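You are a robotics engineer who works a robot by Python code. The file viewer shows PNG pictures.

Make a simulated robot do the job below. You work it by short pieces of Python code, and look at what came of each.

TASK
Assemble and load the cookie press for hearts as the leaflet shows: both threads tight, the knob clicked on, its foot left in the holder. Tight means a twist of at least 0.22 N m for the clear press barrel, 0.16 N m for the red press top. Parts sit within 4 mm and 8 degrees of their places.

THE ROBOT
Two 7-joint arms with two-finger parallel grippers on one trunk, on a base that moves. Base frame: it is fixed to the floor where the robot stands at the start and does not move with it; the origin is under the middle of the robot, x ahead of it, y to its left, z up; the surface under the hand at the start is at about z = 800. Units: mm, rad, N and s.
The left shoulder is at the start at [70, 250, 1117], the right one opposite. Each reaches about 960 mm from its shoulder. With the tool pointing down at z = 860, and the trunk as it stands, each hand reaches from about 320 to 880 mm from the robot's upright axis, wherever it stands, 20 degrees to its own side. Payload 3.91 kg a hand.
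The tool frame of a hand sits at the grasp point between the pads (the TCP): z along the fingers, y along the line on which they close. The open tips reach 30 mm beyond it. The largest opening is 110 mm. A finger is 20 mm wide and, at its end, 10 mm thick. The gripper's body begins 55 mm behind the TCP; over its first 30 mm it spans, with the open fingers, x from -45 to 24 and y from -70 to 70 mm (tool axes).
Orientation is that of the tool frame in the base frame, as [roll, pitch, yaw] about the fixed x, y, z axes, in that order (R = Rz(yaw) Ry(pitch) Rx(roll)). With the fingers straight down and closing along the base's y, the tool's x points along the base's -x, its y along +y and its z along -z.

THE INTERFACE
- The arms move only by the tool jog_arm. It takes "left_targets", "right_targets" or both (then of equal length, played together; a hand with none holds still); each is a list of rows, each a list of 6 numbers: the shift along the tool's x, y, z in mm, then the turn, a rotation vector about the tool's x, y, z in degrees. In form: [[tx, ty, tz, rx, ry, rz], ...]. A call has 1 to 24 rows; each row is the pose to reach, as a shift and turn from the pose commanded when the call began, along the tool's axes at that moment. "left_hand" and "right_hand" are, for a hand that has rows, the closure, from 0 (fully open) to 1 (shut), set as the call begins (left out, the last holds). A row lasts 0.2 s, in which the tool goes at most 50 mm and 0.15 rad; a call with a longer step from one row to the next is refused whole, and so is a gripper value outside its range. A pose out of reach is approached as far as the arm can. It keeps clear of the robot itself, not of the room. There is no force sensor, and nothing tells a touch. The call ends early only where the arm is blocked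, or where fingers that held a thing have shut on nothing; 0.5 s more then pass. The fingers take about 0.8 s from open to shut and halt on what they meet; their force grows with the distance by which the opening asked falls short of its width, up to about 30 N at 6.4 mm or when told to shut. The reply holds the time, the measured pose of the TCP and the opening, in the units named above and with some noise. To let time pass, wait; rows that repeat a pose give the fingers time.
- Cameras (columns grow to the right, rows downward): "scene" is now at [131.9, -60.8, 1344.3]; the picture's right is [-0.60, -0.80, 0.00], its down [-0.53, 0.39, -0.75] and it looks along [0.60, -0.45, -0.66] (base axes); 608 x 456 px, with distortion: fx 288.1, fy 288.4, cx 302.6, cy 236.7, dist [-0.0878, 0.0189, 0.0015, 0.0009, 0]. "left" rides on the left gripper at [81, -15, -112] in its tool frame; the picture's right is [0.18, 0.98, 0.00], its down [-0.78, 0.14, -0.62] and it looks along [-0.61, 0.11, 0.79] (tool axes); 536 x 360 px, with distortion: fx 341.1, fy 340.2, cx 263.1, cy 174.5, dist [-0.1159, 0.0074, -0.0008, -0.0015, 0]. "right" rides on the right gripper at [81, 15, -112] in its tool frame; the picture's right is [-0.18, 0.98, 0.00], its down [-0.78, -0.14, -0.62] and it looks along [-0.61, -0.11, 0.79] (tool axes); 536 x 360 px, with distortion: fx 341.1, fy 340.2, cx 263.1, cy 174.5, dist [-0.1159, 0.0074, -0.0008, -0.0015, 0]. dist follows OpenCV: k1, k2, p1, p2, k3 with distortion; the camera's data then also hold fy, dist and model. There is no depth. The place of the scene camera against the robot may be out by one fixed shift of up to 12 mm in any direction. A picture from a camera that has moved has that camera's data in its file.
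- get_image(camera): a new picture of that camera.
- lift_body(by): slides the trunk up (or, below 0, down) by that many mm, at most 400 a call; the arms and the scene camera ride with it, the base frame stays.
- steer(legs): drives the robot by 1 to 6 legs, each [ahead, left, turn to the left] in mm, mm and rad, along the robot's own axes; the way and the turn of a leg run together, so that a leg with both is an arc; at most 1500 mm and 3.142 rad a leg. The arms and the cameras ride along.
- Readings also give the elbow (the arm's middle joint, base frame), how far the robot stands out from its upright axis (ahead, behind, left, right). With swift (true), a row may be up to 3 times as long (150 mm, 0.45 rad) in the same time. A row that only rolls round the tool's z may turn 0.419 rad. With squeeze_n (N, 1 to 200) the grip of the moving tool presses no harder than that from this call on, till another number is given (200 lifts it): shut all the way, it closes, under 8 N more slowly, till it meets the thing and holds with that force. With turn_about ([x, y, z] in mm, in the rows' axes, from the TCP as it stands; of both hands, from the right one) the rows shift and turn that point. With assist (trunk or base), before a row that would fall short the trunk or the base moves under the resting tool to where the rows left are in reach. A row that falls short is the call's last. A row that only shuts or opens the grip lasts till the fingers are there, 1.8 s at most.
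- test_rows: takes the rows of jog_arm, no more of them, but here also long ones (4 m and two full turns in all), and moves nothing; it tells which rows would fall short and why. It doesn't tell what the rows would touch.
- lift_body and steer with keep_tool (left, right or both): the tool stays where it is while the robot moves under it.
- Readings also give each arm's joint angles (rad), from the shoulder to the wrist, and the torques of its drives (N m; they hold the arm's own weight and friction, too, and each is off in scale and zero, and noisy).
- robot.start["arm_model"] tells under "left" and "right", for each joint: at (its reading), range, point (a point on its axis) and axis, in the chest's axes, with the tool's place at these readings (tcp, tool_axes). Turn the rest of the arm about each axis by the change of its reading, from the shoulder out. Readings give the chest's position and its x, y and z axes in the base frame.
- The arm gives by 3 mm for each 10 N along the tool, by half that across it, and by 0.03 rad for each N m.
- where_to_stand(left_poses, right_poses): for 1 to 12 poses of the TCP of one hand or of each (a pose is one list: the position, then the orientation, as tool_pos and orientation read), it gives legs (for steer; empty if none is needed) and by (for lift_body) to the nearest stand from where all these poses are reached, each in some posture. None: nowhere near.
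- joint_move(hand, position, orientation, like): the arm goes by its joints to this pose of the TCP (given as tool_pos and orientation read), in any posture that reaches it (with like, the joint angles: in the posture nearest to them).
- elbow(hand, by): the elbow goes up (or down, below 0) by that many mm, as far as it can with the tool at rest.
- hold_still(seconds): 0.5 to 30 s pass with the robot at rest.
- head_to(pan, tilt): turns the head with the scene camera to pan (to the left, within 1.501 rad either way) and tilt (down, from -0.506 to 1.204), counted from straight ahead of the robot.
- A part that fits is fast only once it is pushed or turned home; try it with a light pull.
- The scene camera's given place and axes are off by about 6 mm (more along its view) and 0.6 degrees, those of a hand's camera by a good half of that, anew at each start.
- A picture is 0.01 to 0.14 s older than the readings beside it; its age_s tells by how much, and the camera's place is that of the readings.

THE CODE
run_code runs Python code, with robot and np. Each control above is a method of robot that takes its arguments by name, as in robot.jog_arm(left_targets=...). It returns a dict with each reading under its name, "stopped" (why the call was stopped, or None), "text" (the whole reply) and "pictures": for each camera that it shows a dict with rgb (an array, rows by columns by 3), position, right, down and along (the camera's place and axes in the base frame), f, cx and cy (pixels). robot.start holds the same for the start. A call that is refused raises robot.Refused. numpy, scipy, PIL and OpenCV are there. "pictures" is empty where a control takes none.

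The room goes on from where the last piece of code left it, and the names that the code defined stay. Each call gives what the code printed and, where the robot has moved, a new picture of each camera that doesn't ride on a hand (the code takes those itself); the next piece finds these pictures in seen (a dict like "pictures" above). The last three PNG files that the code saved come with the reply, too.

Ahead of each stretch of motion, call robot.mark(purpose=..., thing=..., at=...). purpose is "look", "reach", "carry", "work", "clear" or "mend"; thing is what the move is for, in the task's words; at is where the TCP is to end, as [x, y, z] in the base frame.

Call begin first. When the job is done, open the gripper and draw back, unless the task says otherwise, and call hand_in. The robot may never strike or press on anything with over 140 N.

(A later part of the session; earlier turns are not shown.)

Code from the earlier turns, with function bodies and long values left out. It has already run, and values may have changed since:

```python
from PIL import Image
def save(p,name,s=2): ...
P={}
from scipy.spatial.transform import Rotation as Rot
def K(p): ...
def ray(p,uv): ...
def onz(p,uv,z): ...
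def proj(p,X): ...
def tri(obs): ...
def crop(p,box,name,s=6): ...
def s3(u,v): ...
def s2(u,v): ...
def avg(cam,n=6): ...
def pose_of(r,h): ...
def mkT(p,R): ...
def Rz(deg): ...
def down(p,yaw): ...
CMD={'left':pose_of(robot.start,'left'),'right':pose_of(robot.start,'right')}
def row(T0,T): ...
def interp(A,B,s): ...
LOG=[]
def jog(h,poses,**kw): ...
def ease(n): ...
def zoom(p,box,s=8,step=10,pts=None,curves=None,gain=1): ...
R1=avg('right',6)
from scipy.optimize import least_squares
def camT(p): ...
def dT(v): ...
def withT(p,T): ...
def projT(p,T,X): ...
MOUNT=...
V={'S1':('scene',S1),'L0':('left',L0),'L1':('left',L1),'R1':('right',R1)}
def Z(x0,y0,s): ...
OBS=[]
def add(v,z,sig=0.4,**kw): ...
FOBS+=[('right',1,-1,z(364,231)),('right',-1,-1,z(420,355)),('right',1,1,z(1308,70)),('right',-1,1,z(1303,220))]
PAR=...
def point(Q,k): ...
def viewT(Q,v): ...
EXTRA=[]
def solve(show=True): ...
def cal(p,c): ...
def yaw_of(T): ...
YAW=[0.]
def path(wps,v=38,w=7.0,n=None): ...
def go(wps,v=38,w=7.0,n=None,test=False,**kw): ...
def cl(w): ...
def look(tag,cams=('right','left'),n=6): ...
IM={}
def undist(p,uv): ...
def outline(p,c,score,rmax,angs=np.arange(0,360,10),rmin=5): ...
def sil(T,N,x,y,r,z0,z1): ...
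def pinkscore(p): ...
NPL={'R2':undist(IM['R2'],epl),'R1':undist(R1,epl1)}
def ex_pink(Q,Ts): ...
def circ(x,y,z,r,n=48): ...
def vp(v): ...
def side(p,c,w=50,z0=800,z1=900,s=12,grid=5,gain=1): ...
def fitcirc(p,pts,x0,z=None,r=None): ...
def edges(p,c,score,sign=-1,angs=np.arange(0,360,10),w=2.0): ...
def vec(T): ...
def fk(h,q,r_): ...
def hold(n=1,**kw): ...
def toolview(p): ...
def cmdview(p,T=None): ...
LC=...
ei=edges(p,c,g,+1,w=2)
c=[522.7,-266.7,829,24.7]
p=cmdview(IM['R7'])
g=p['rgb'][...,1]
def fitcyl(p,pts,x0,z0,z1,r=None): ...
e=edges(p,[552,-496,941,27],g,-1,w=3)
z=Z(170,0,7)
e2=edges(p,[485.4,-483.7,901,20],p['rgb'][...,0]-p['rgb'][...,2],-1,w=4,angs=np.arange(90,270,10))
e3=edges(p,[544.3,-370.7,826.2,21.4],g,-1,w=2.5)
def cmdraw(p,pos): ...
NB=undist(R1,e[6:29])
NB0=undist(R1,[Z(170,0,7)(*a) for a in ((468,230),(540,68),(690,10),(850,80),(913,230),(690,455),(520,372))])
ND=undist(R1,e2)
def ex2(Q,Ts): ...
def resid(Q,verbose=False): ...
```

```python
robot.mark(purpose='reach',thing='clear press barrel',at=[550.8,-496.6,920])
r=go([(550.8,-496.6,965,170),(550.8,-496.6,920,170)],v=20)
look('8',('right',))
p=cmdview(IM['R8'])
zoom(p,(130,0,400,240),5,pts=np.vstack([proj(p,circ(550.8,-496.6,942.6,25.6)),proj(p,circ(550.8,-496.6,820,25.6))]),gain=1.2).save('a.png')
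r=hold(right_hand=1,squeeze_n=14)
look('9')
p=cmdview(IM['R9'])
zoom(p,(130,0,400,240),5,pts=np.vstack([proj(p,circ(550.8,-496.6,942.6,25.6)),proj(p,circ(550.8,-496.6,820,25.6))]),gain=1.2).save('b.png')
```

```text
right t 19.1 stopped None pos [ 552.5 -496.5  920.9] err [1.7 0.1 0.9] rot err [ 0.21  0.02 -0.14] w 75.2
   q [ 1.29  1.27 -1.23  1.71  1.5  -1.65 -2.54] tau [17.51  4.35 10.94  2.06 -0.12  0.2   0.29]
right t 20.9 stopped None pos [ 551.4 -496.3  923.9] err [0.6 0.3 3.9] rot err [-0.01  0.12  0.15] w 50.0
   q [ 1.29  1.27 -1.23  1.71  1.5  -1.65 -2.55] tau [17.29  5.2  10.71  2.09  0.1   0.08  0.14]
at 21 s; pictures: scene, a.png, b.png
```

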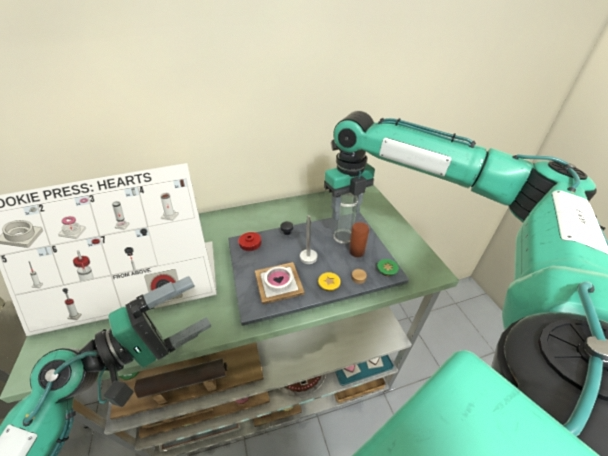

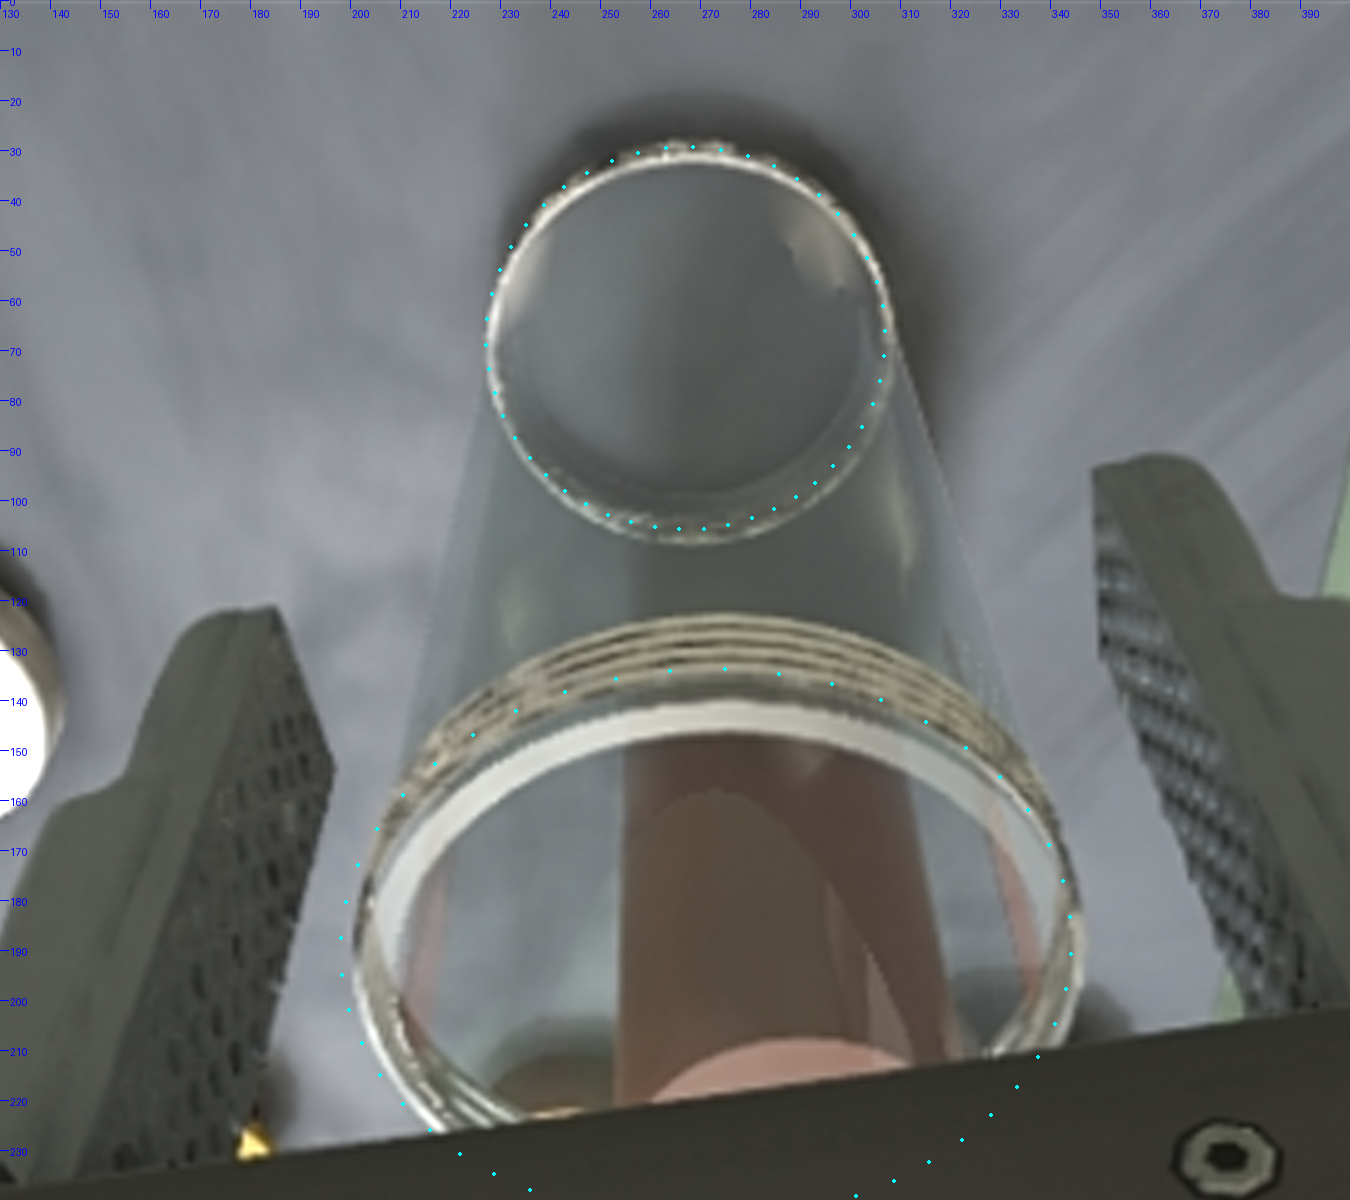

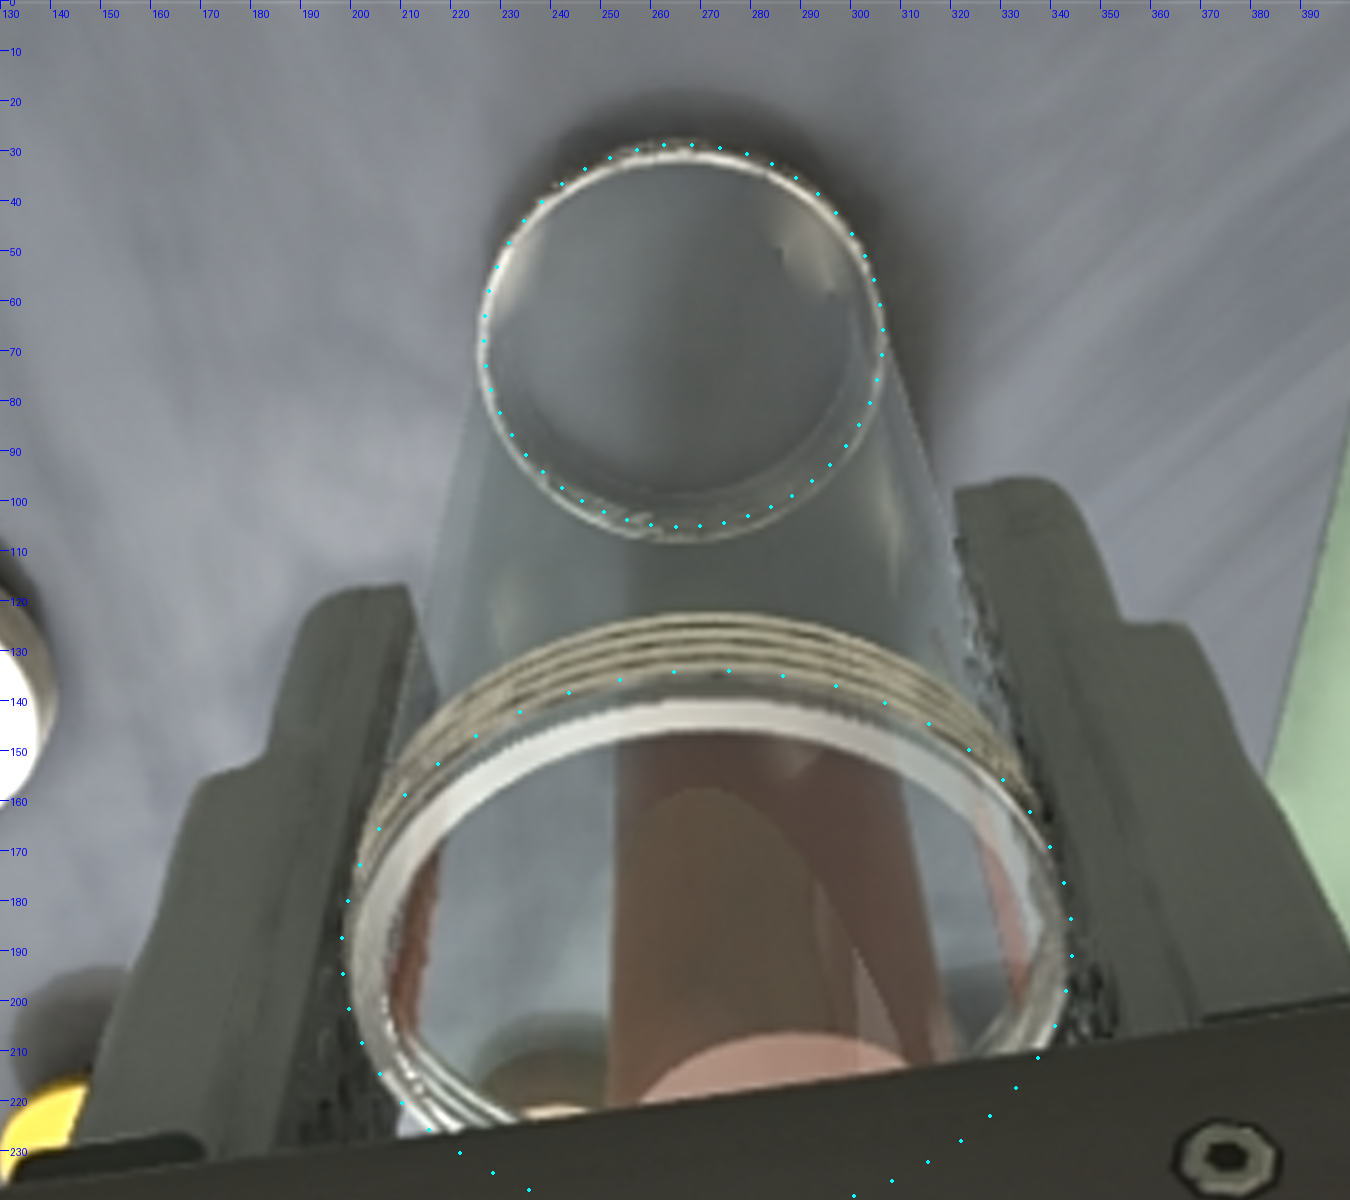

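```python
W=[(553,-494,965,172),(600,-410,992,188),(590,-325,992,202),(522.2,-266.3,956,215)]
go(W,v=28,test=True)
for pos in ([522,-266,1060],[522,-266,1110],[683,-280,850]):
    print(robot.test_rows(right_targets=[row(CMD['right'],down([522,-266,990],170)),row(CMD['right'],down(pos,170))])['text'])
print(robot.test_rows(right_targets=[row(CMD['right'],down([522,-266,945],y)) for y in (215,120,30,-60,-100)])['text'])
```

```text
[[ 551.18 -496.17  940.43  170.43]
 [ 552.55 -494.54  961.78  171.63]
 [ 559.58 -486.13  974.22  174.15]
 [ 578.78 -460.29  984.76  179.13]
 [ 597.18 -425.17  991.2   185.33]
 [ 599.42 -391.74  992.    191.07]
 [ 595.79 -355.59  992.    196.76]
 [ 590.07 -325.26  992.    201.95]
 [ 578.05 -303.22  987.36  206.35]
 [ 558.93 -285.98  976.95  210.04]
 [ 538.82 -273.83  965.45  212.94]
 [ 522.2  -266.3   956.    215.  ]]
every row is in reach
every row is in reach
every row is in reach
every row is in reach
right hand would fall short: row 4, 5 (row 4: joint 7 at its end (1 is at the shoulder); short by 1.0 mm and 1.204 rad; another posture of the arm reaches the last pose; with assist the robot looks for a place from which the rows are in reach)
at 21 s; pictures: scene
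```

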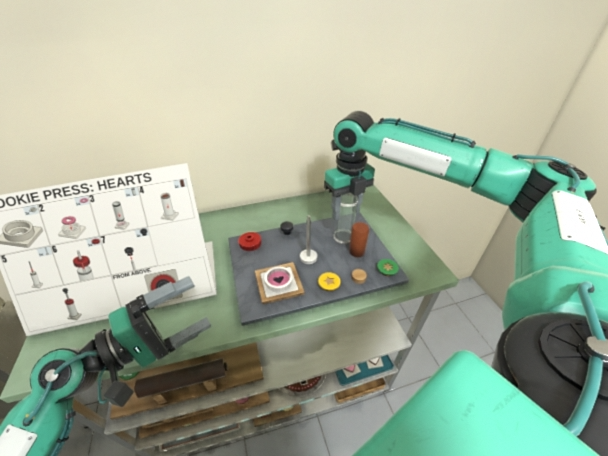

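```python
robot.mark(purpose='carry',thing='clear press barrel',at=[522.2,-266.3,942])
W[-1]=(522.4,-266.1,953,212)
r=go(W,v=26)
print([l for l in r['text'].split('\n') if 'allow' in l])
look('10')
p=cmdview(IM['R10'])
zoom(p,(200,0,340,130),10,pts=np.vstack([proj(p,circ(522.4,-266.1,838,31.5))]),gain=1.0).save('a.png')
side(LC(IM['L10']),PAR['hold'],60,815,875,14).save('b.png')
side(LC(IM['L10']),PAR['hold'],60,815,1000,7).save('c.png')
```

```text
right t 23.9 stopped None pos [ 522.1 -265.2  952.1] err [-0.3  0.9 -0.9] rot err [-0.13 -0.29  0.03] w 50.0
   q [ 1.35  0.95 -1.22  2.    1.52 -1.78 -2.67] tau [20.89  1.18  9.7   1.37  0.11  0.    0.18]
["right joints allow a turn about the tool's z of: [5.585, -0.175]"]
right dir [-0.95 -0.33]
right dir [-0.95 -0.33]
at 24 s; pictures: scene, a.png, b.png, c.png
```

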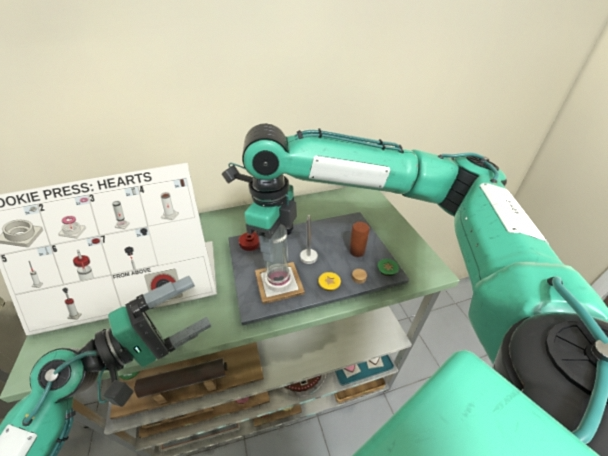

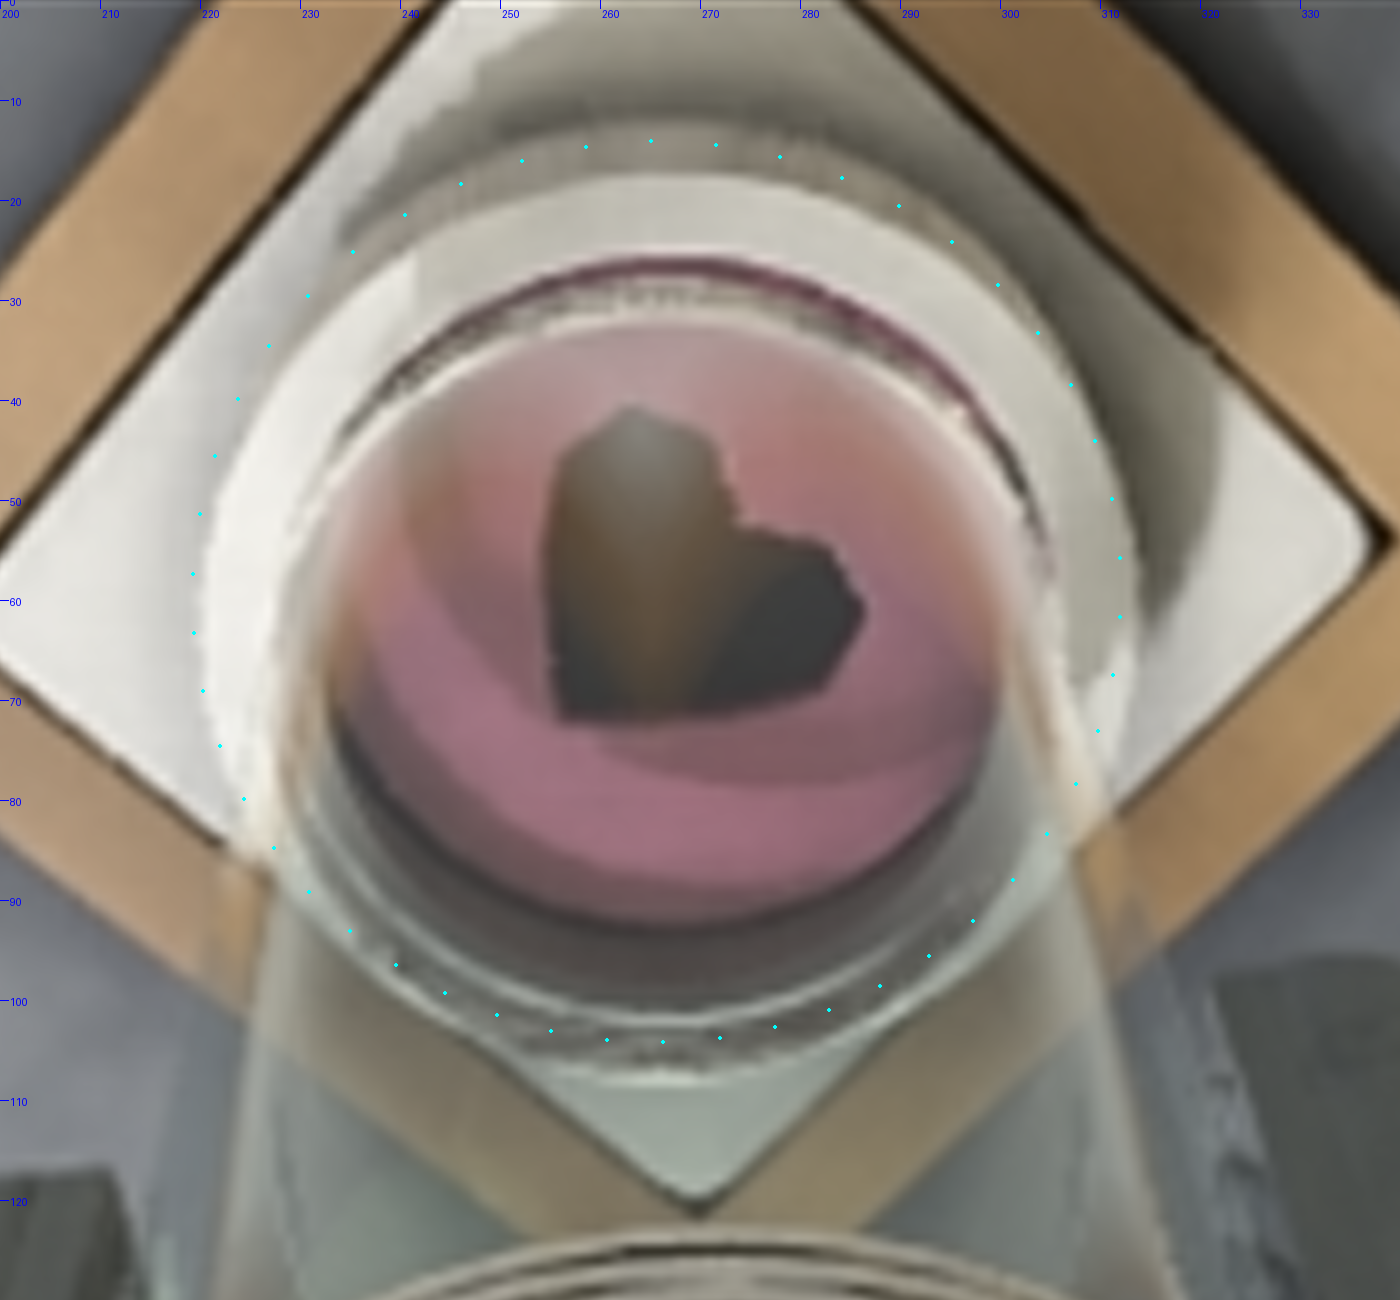

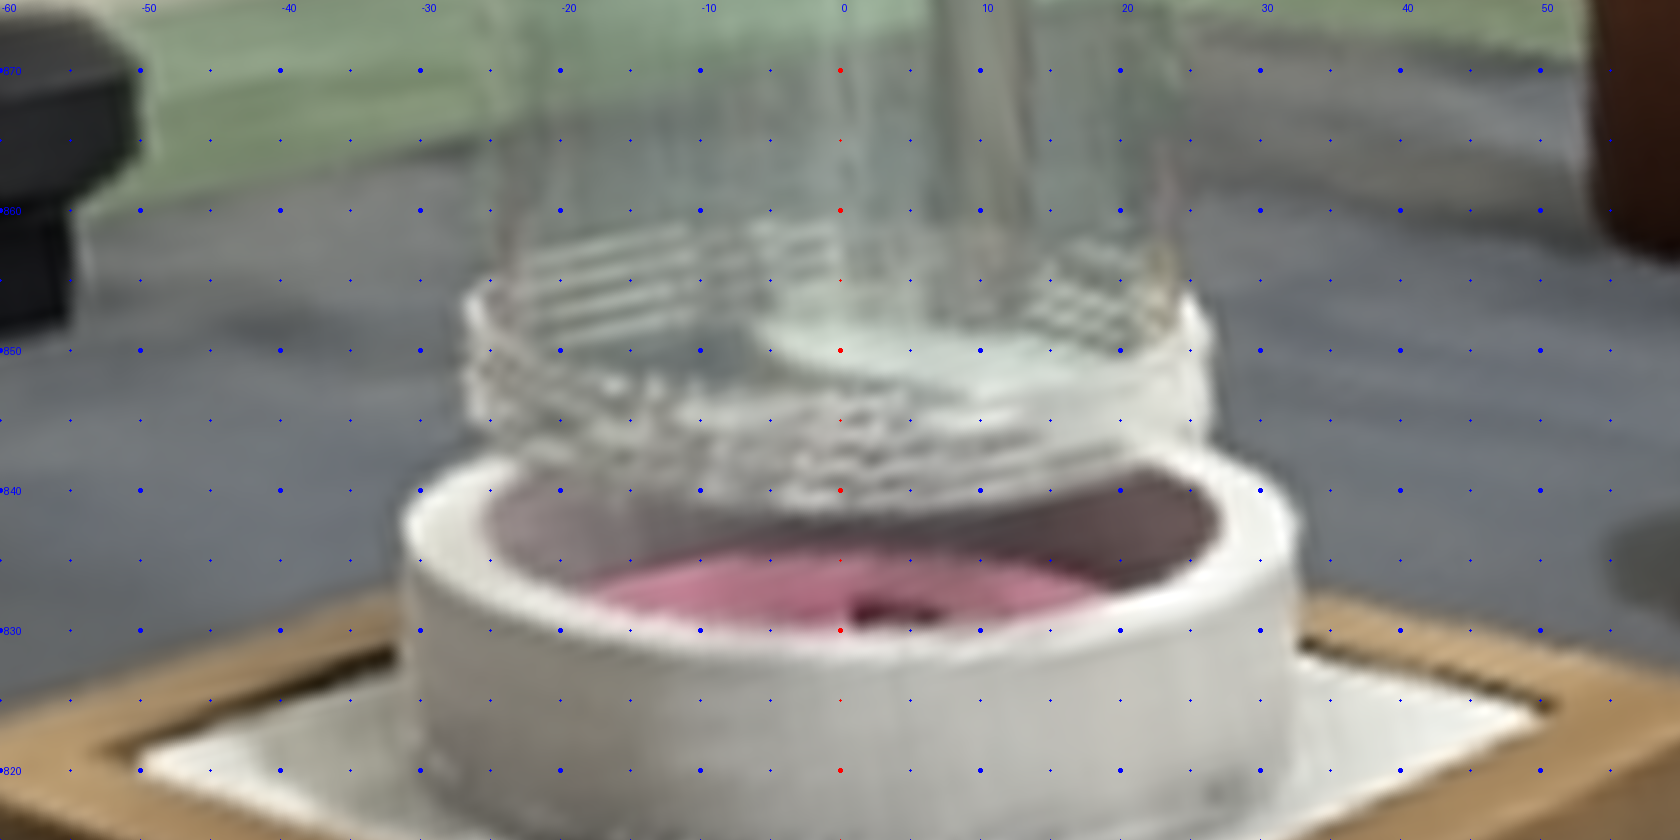

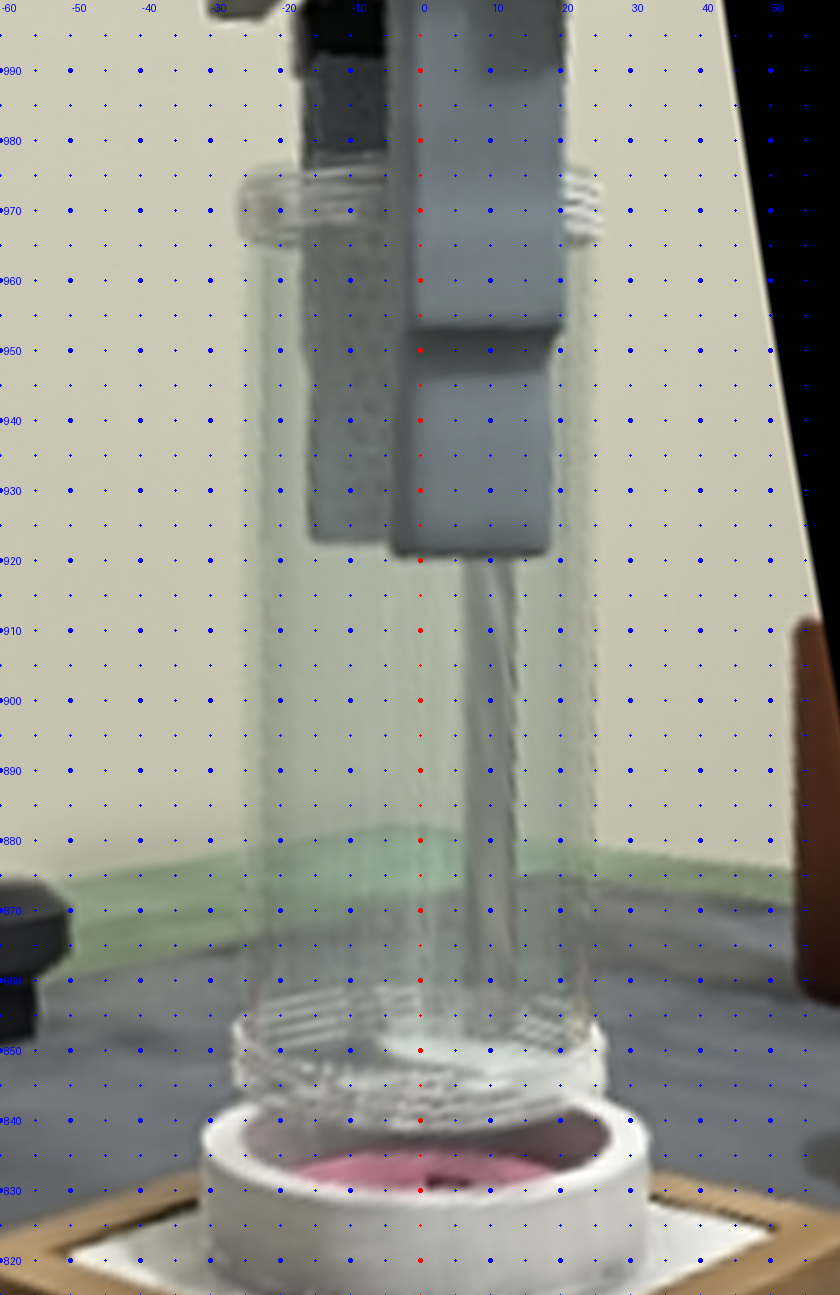

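```python
AX=np.array([521.9,-266.8])
r=go([(AX[0],AX[1],947.5,212),(AX[0],AX[1],942,212)],v=4)
look('11')
def stack(ims,horiz=False):
    if horiz:
        o=Image.new('RGB',(sum(i.width for i in ims),max(i.height for i in ims)));x=0
        for i in ims:o.paste(i,(x,0));x+=i.width
    else:
        o=Image.new('RGB',(max(i.width for i in ims),sum(i.height for i in ims)));y=0
        for i in ims:o.paste(i,(0,y));y+=i.height
    return o
import io,contextlib
def two(tag,zs=((900,985),(815,865)),w=45,s=9):
    with contextlib.redirect_stdout(io.StringIO()):
        return stack([side(LC(IM['L'+tag]),PAR['hold'],w,a,b,s) for a,b in zs])
stack([two('10'),two('11')],True).save('a.png')
zoom(IM['R11'],(170,0,370,230),5).save('b.png')
```

```text
right t 25.0 stopped None pos [ 521.7 -266.   943.3] err [-0.2  0.8  1.3] rot err [-0.19 -0.19  0.03] w 50.0
   q [ 1.33  0.95 -1.22  2.01  1.5  -1.77 -2.68] tau [21.01  2.32 10.41  1.84 -0.09  0.11  0.15]
at 25 s; pictures: scene, a.png, b.png
```

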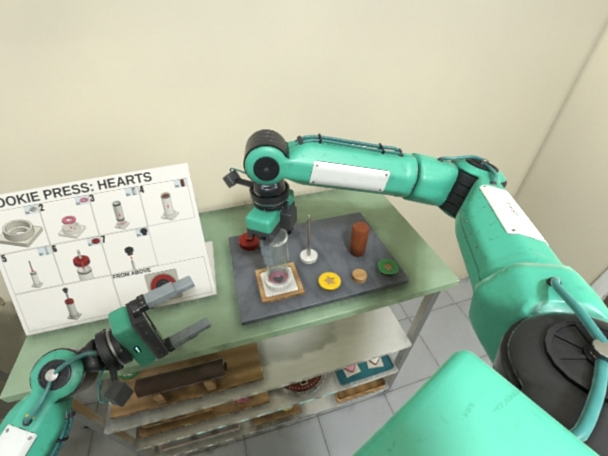

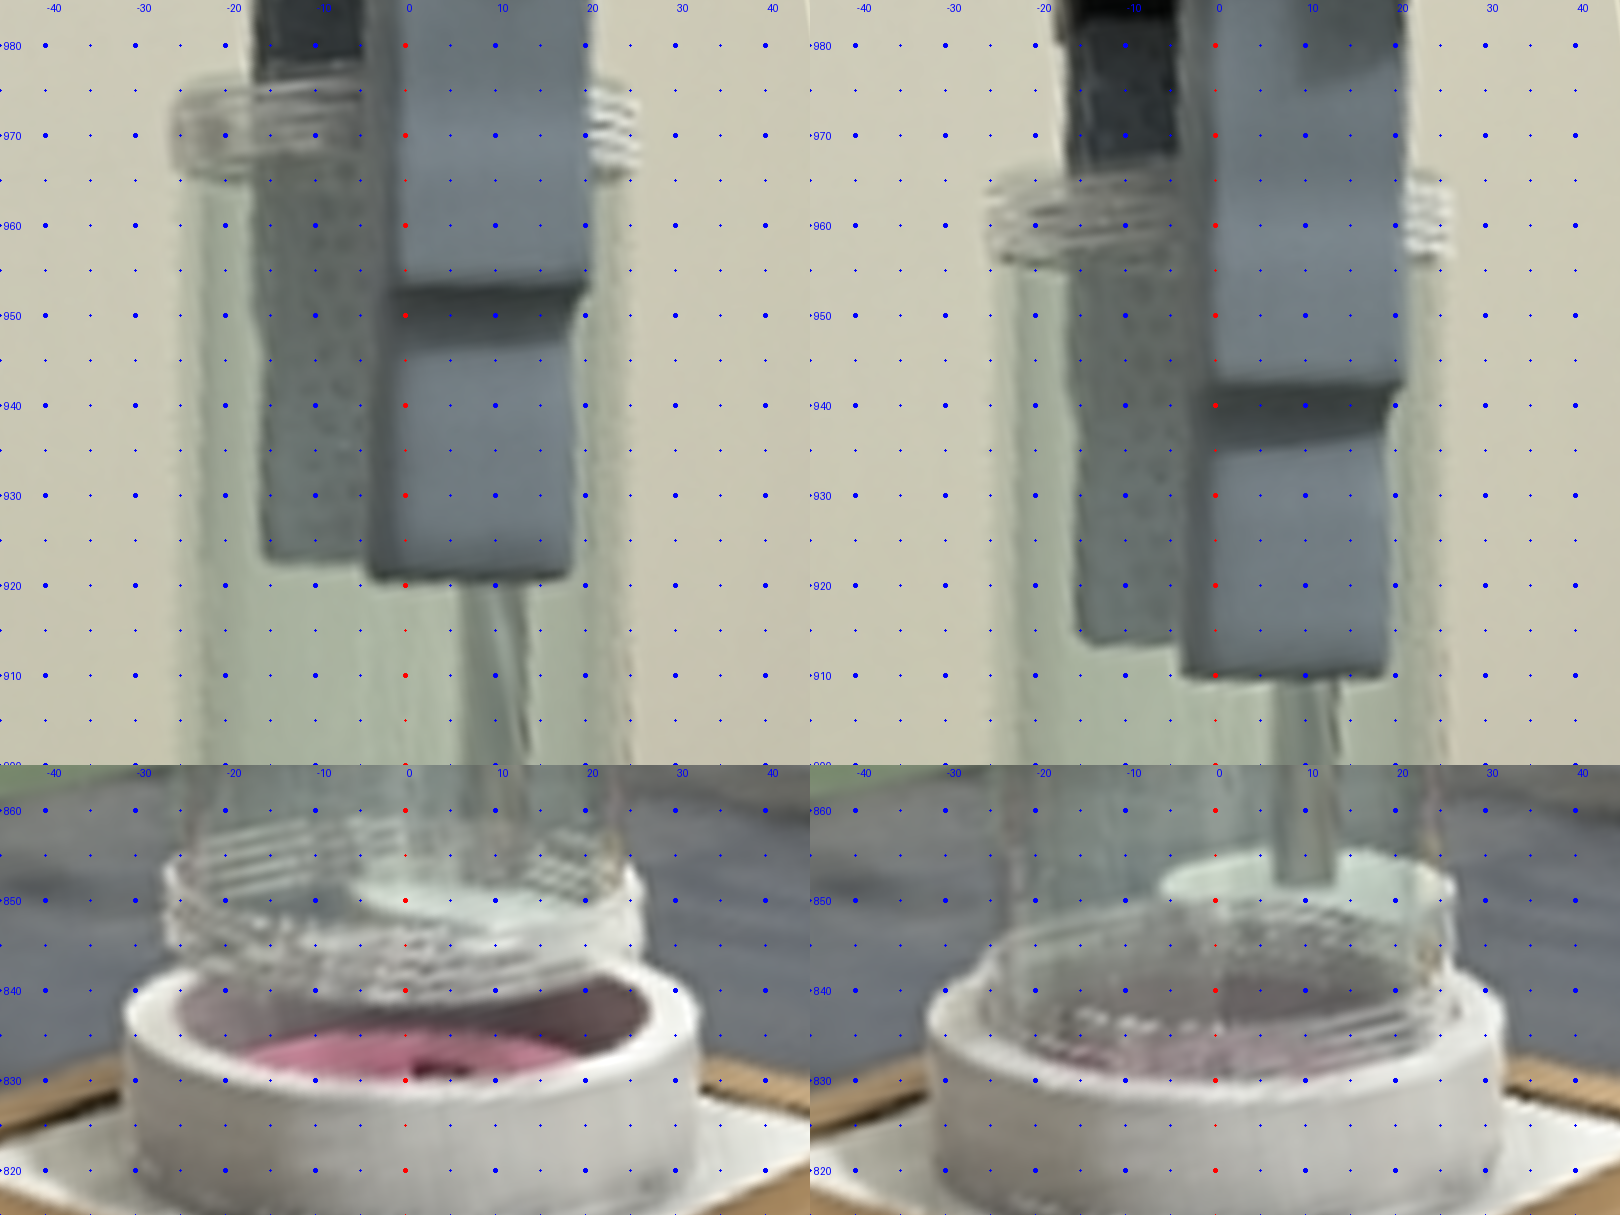

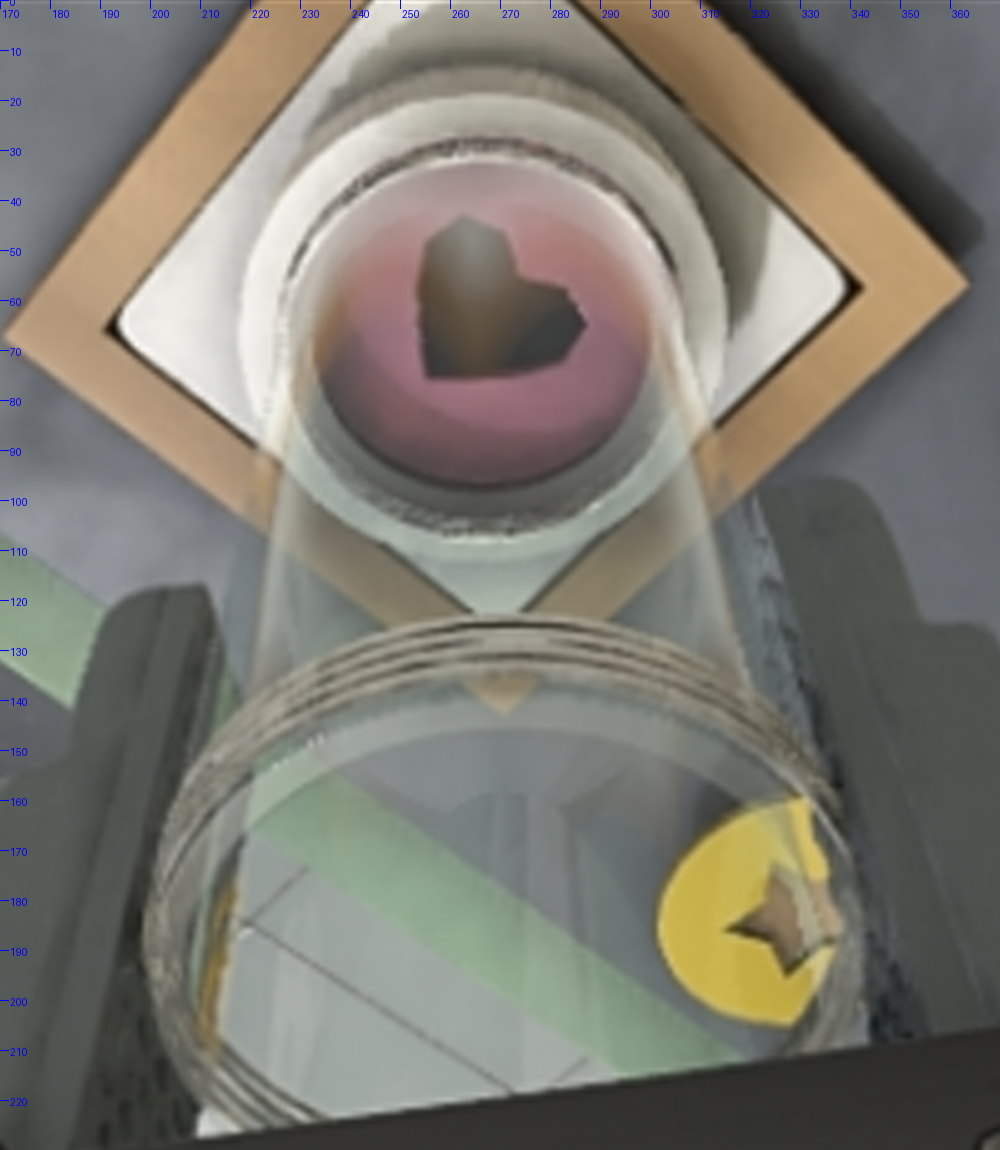

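```python
def twist(deg,dz=0,step=18,xy=None,**kw):
    """clockwise from above for deg>0; dz (down) and any side shift are made in the first row"""
    T0=CMD['right'];tgt=T0[:3,3]-[0,0,dz]
    if xy is not None: tgt[:2]=xy
    sh=list(map(float,T0[:3,:3].T@(tgt-T0[:3,3])))
    s=np.sign(deg);a0=min(8,abs(deg));n=int(np.ceil((abs(deg)-a0)/step))
    rows=[sh+[0,0,float(s*a)] for a in np.linspace(a0,abs(deg),n+1)]
    r=robot.jog_arm(right_targets=rows,**kw);LOG.append(r)
    YAW[0]-=deg;CMD['right']=down(tgt,YAW[0]);M=pose_of(r,'right')
    print('t',r['clock'],'yaw',YAW[0],'stopped',r['stopped'],'err',M[:3,3]-tgt,'rot err',np.degrees(Rot.from_matrix(M[:3,:3]@CMD['right'][:3,:3].T).as_rotvec()),'w',r['right_width'])
    print('   q',np.array(r['right_joint angles']),'tau',np.array(r['right_joint torques']))
    if r['stopped']: print(r['text'])
    return r
robot.mark(purpose='work',thing='clear press barrel',at=[AX[0],AX[1],936])
r=twist(100,1.5)
look('12')
stack([two('11'),two('12')],True).save('a.png')
zoom(IM['R12'],(170,0,370,230),5).save('b.png')
```

```text
t 26.9 yaw 112.0 stopped None err [ 0.1 -1.   0.2] rot err [ 0.24 -0.13  0.05] w 50.0
   q [ 1.3   0.95 -1.19  2.01  1.49 -1.78 -0.94] tau [20.83  1.61  9.63  1.87  0.38 -0.11  0.22]
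at 27 s; pictures: scene, a.png, b.png
```

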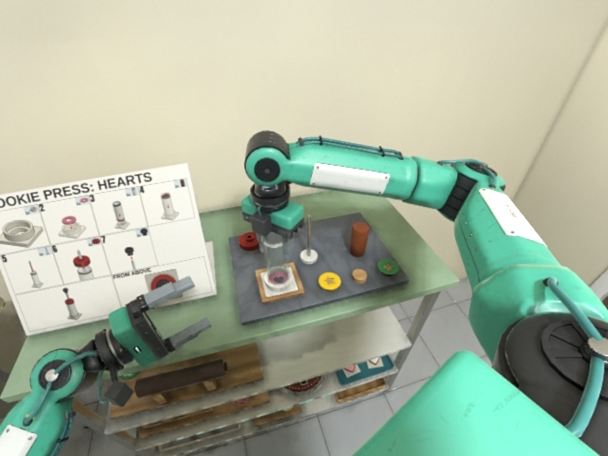

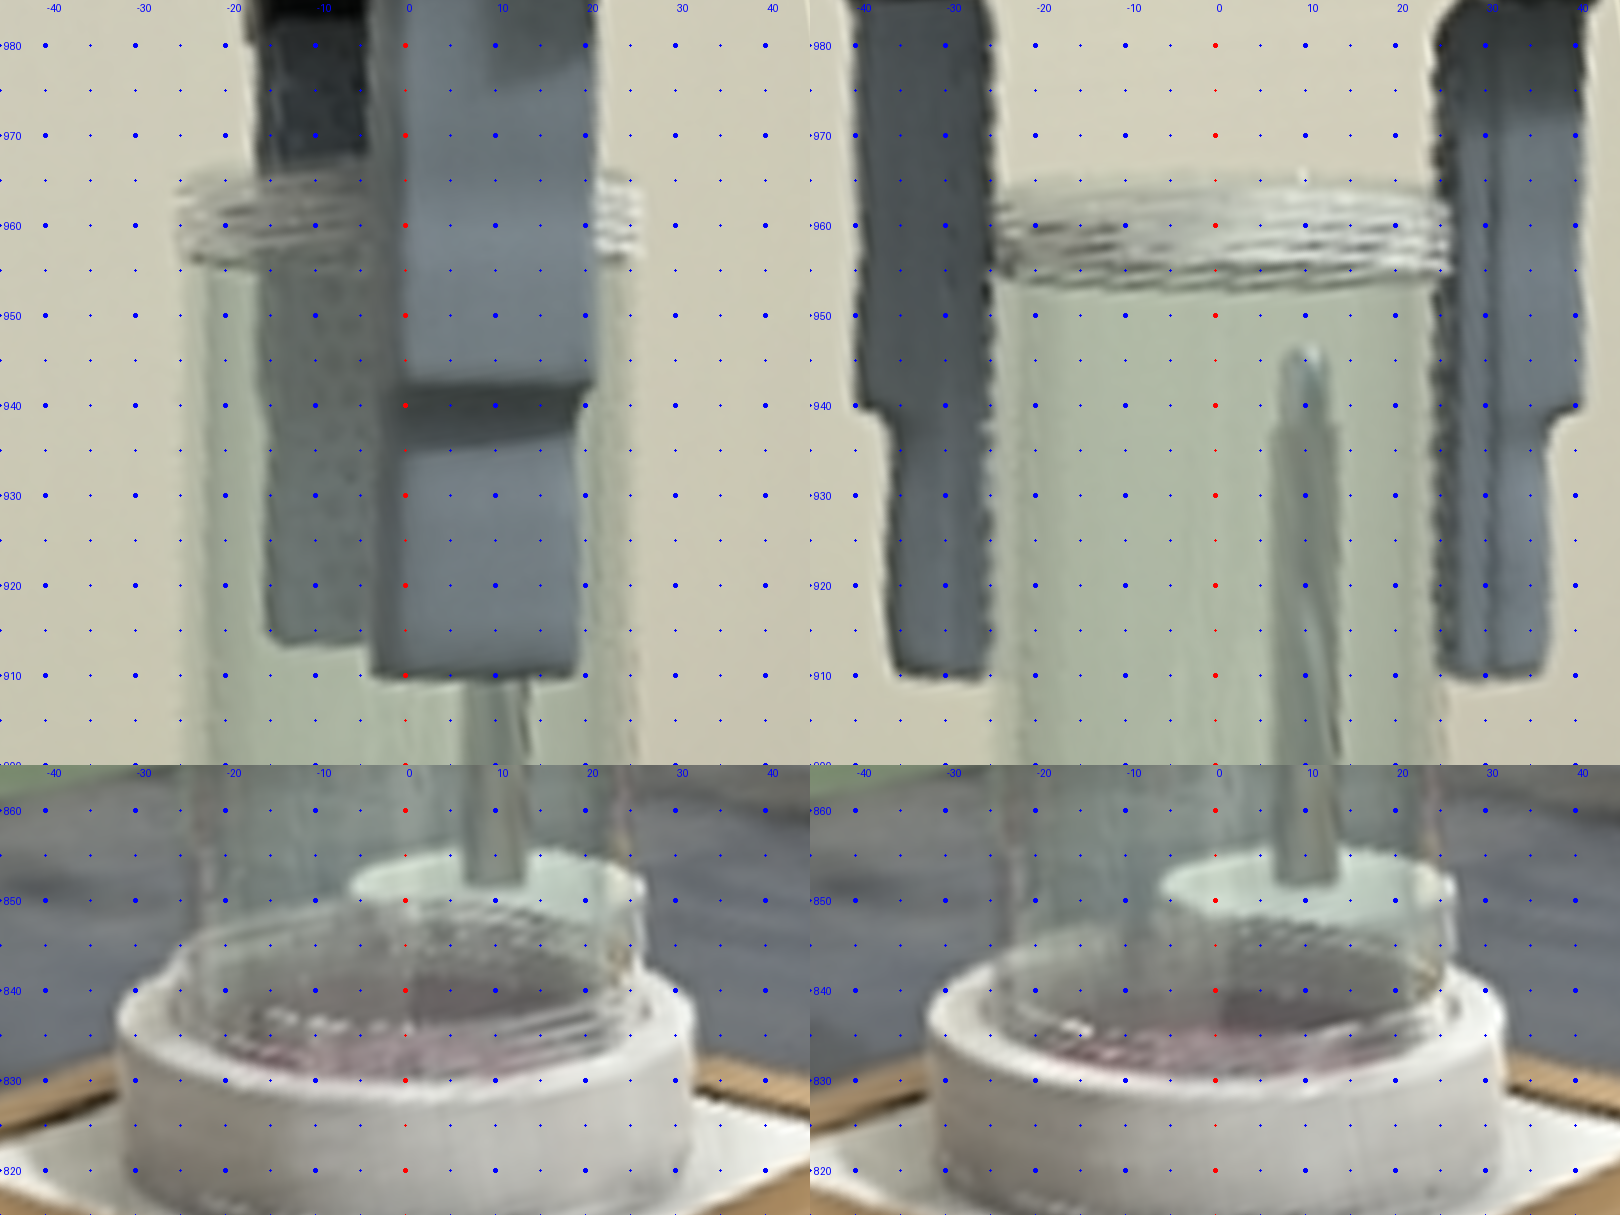

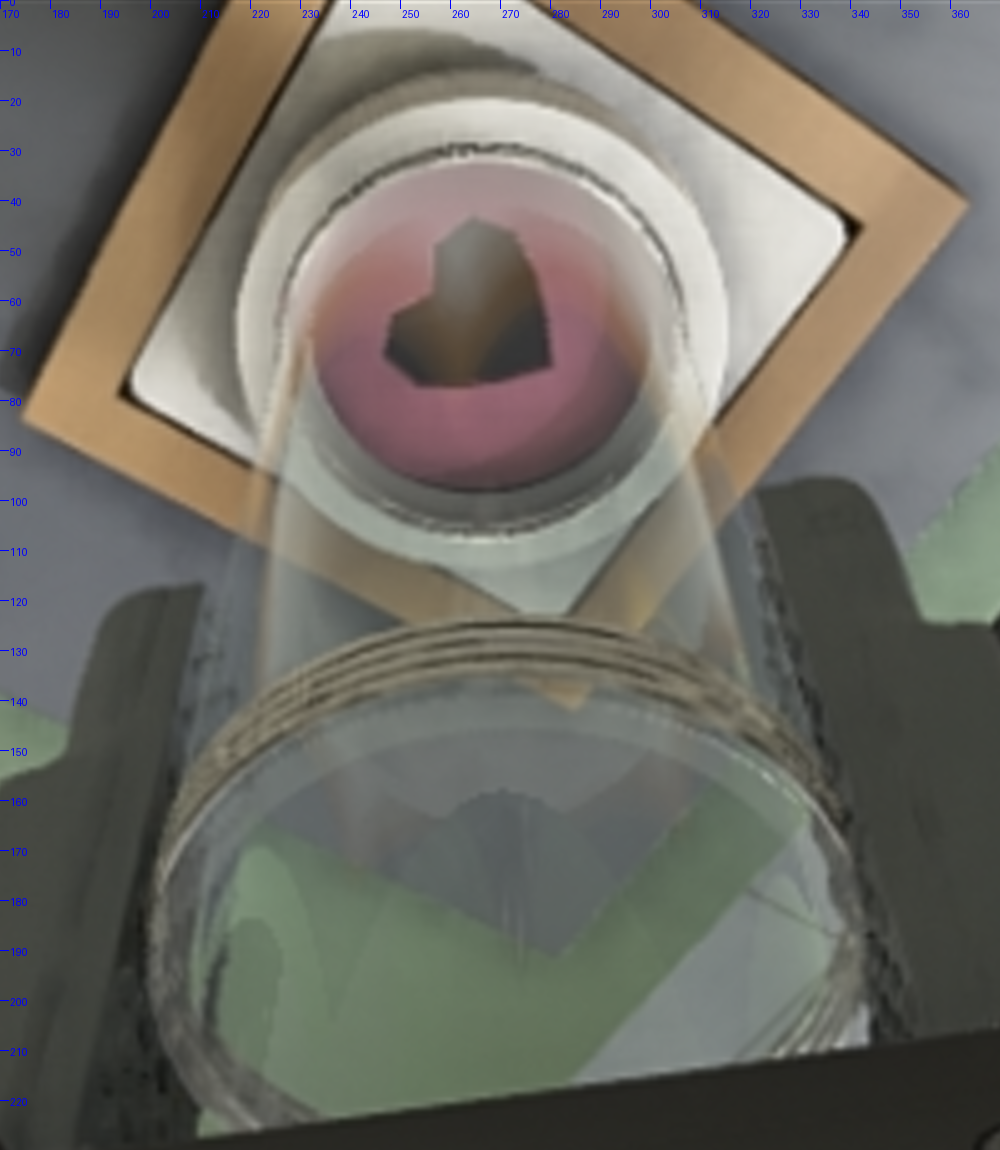

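```python
r=twist(105,2.2)
look('13')
stack([two('12'),two('13')],True).save('a.png')
zoom(IM['R13'],(170,0,370,230),5).save('b.png')
```

```text
t 28.8 yaw 7.0 stopped None err [0.2 0.4 3.1] rot err [-0.24 -0.2  -0.15] w 50.0
   q [ 1.27  0.94 -1.16  2.01  1.48 -1.8   0.9 ] tau [18.41  2.69  8.14  2.11  0.36 -0.07  0.26]
at 29 s; pictures: scene, a.png, b.png
```

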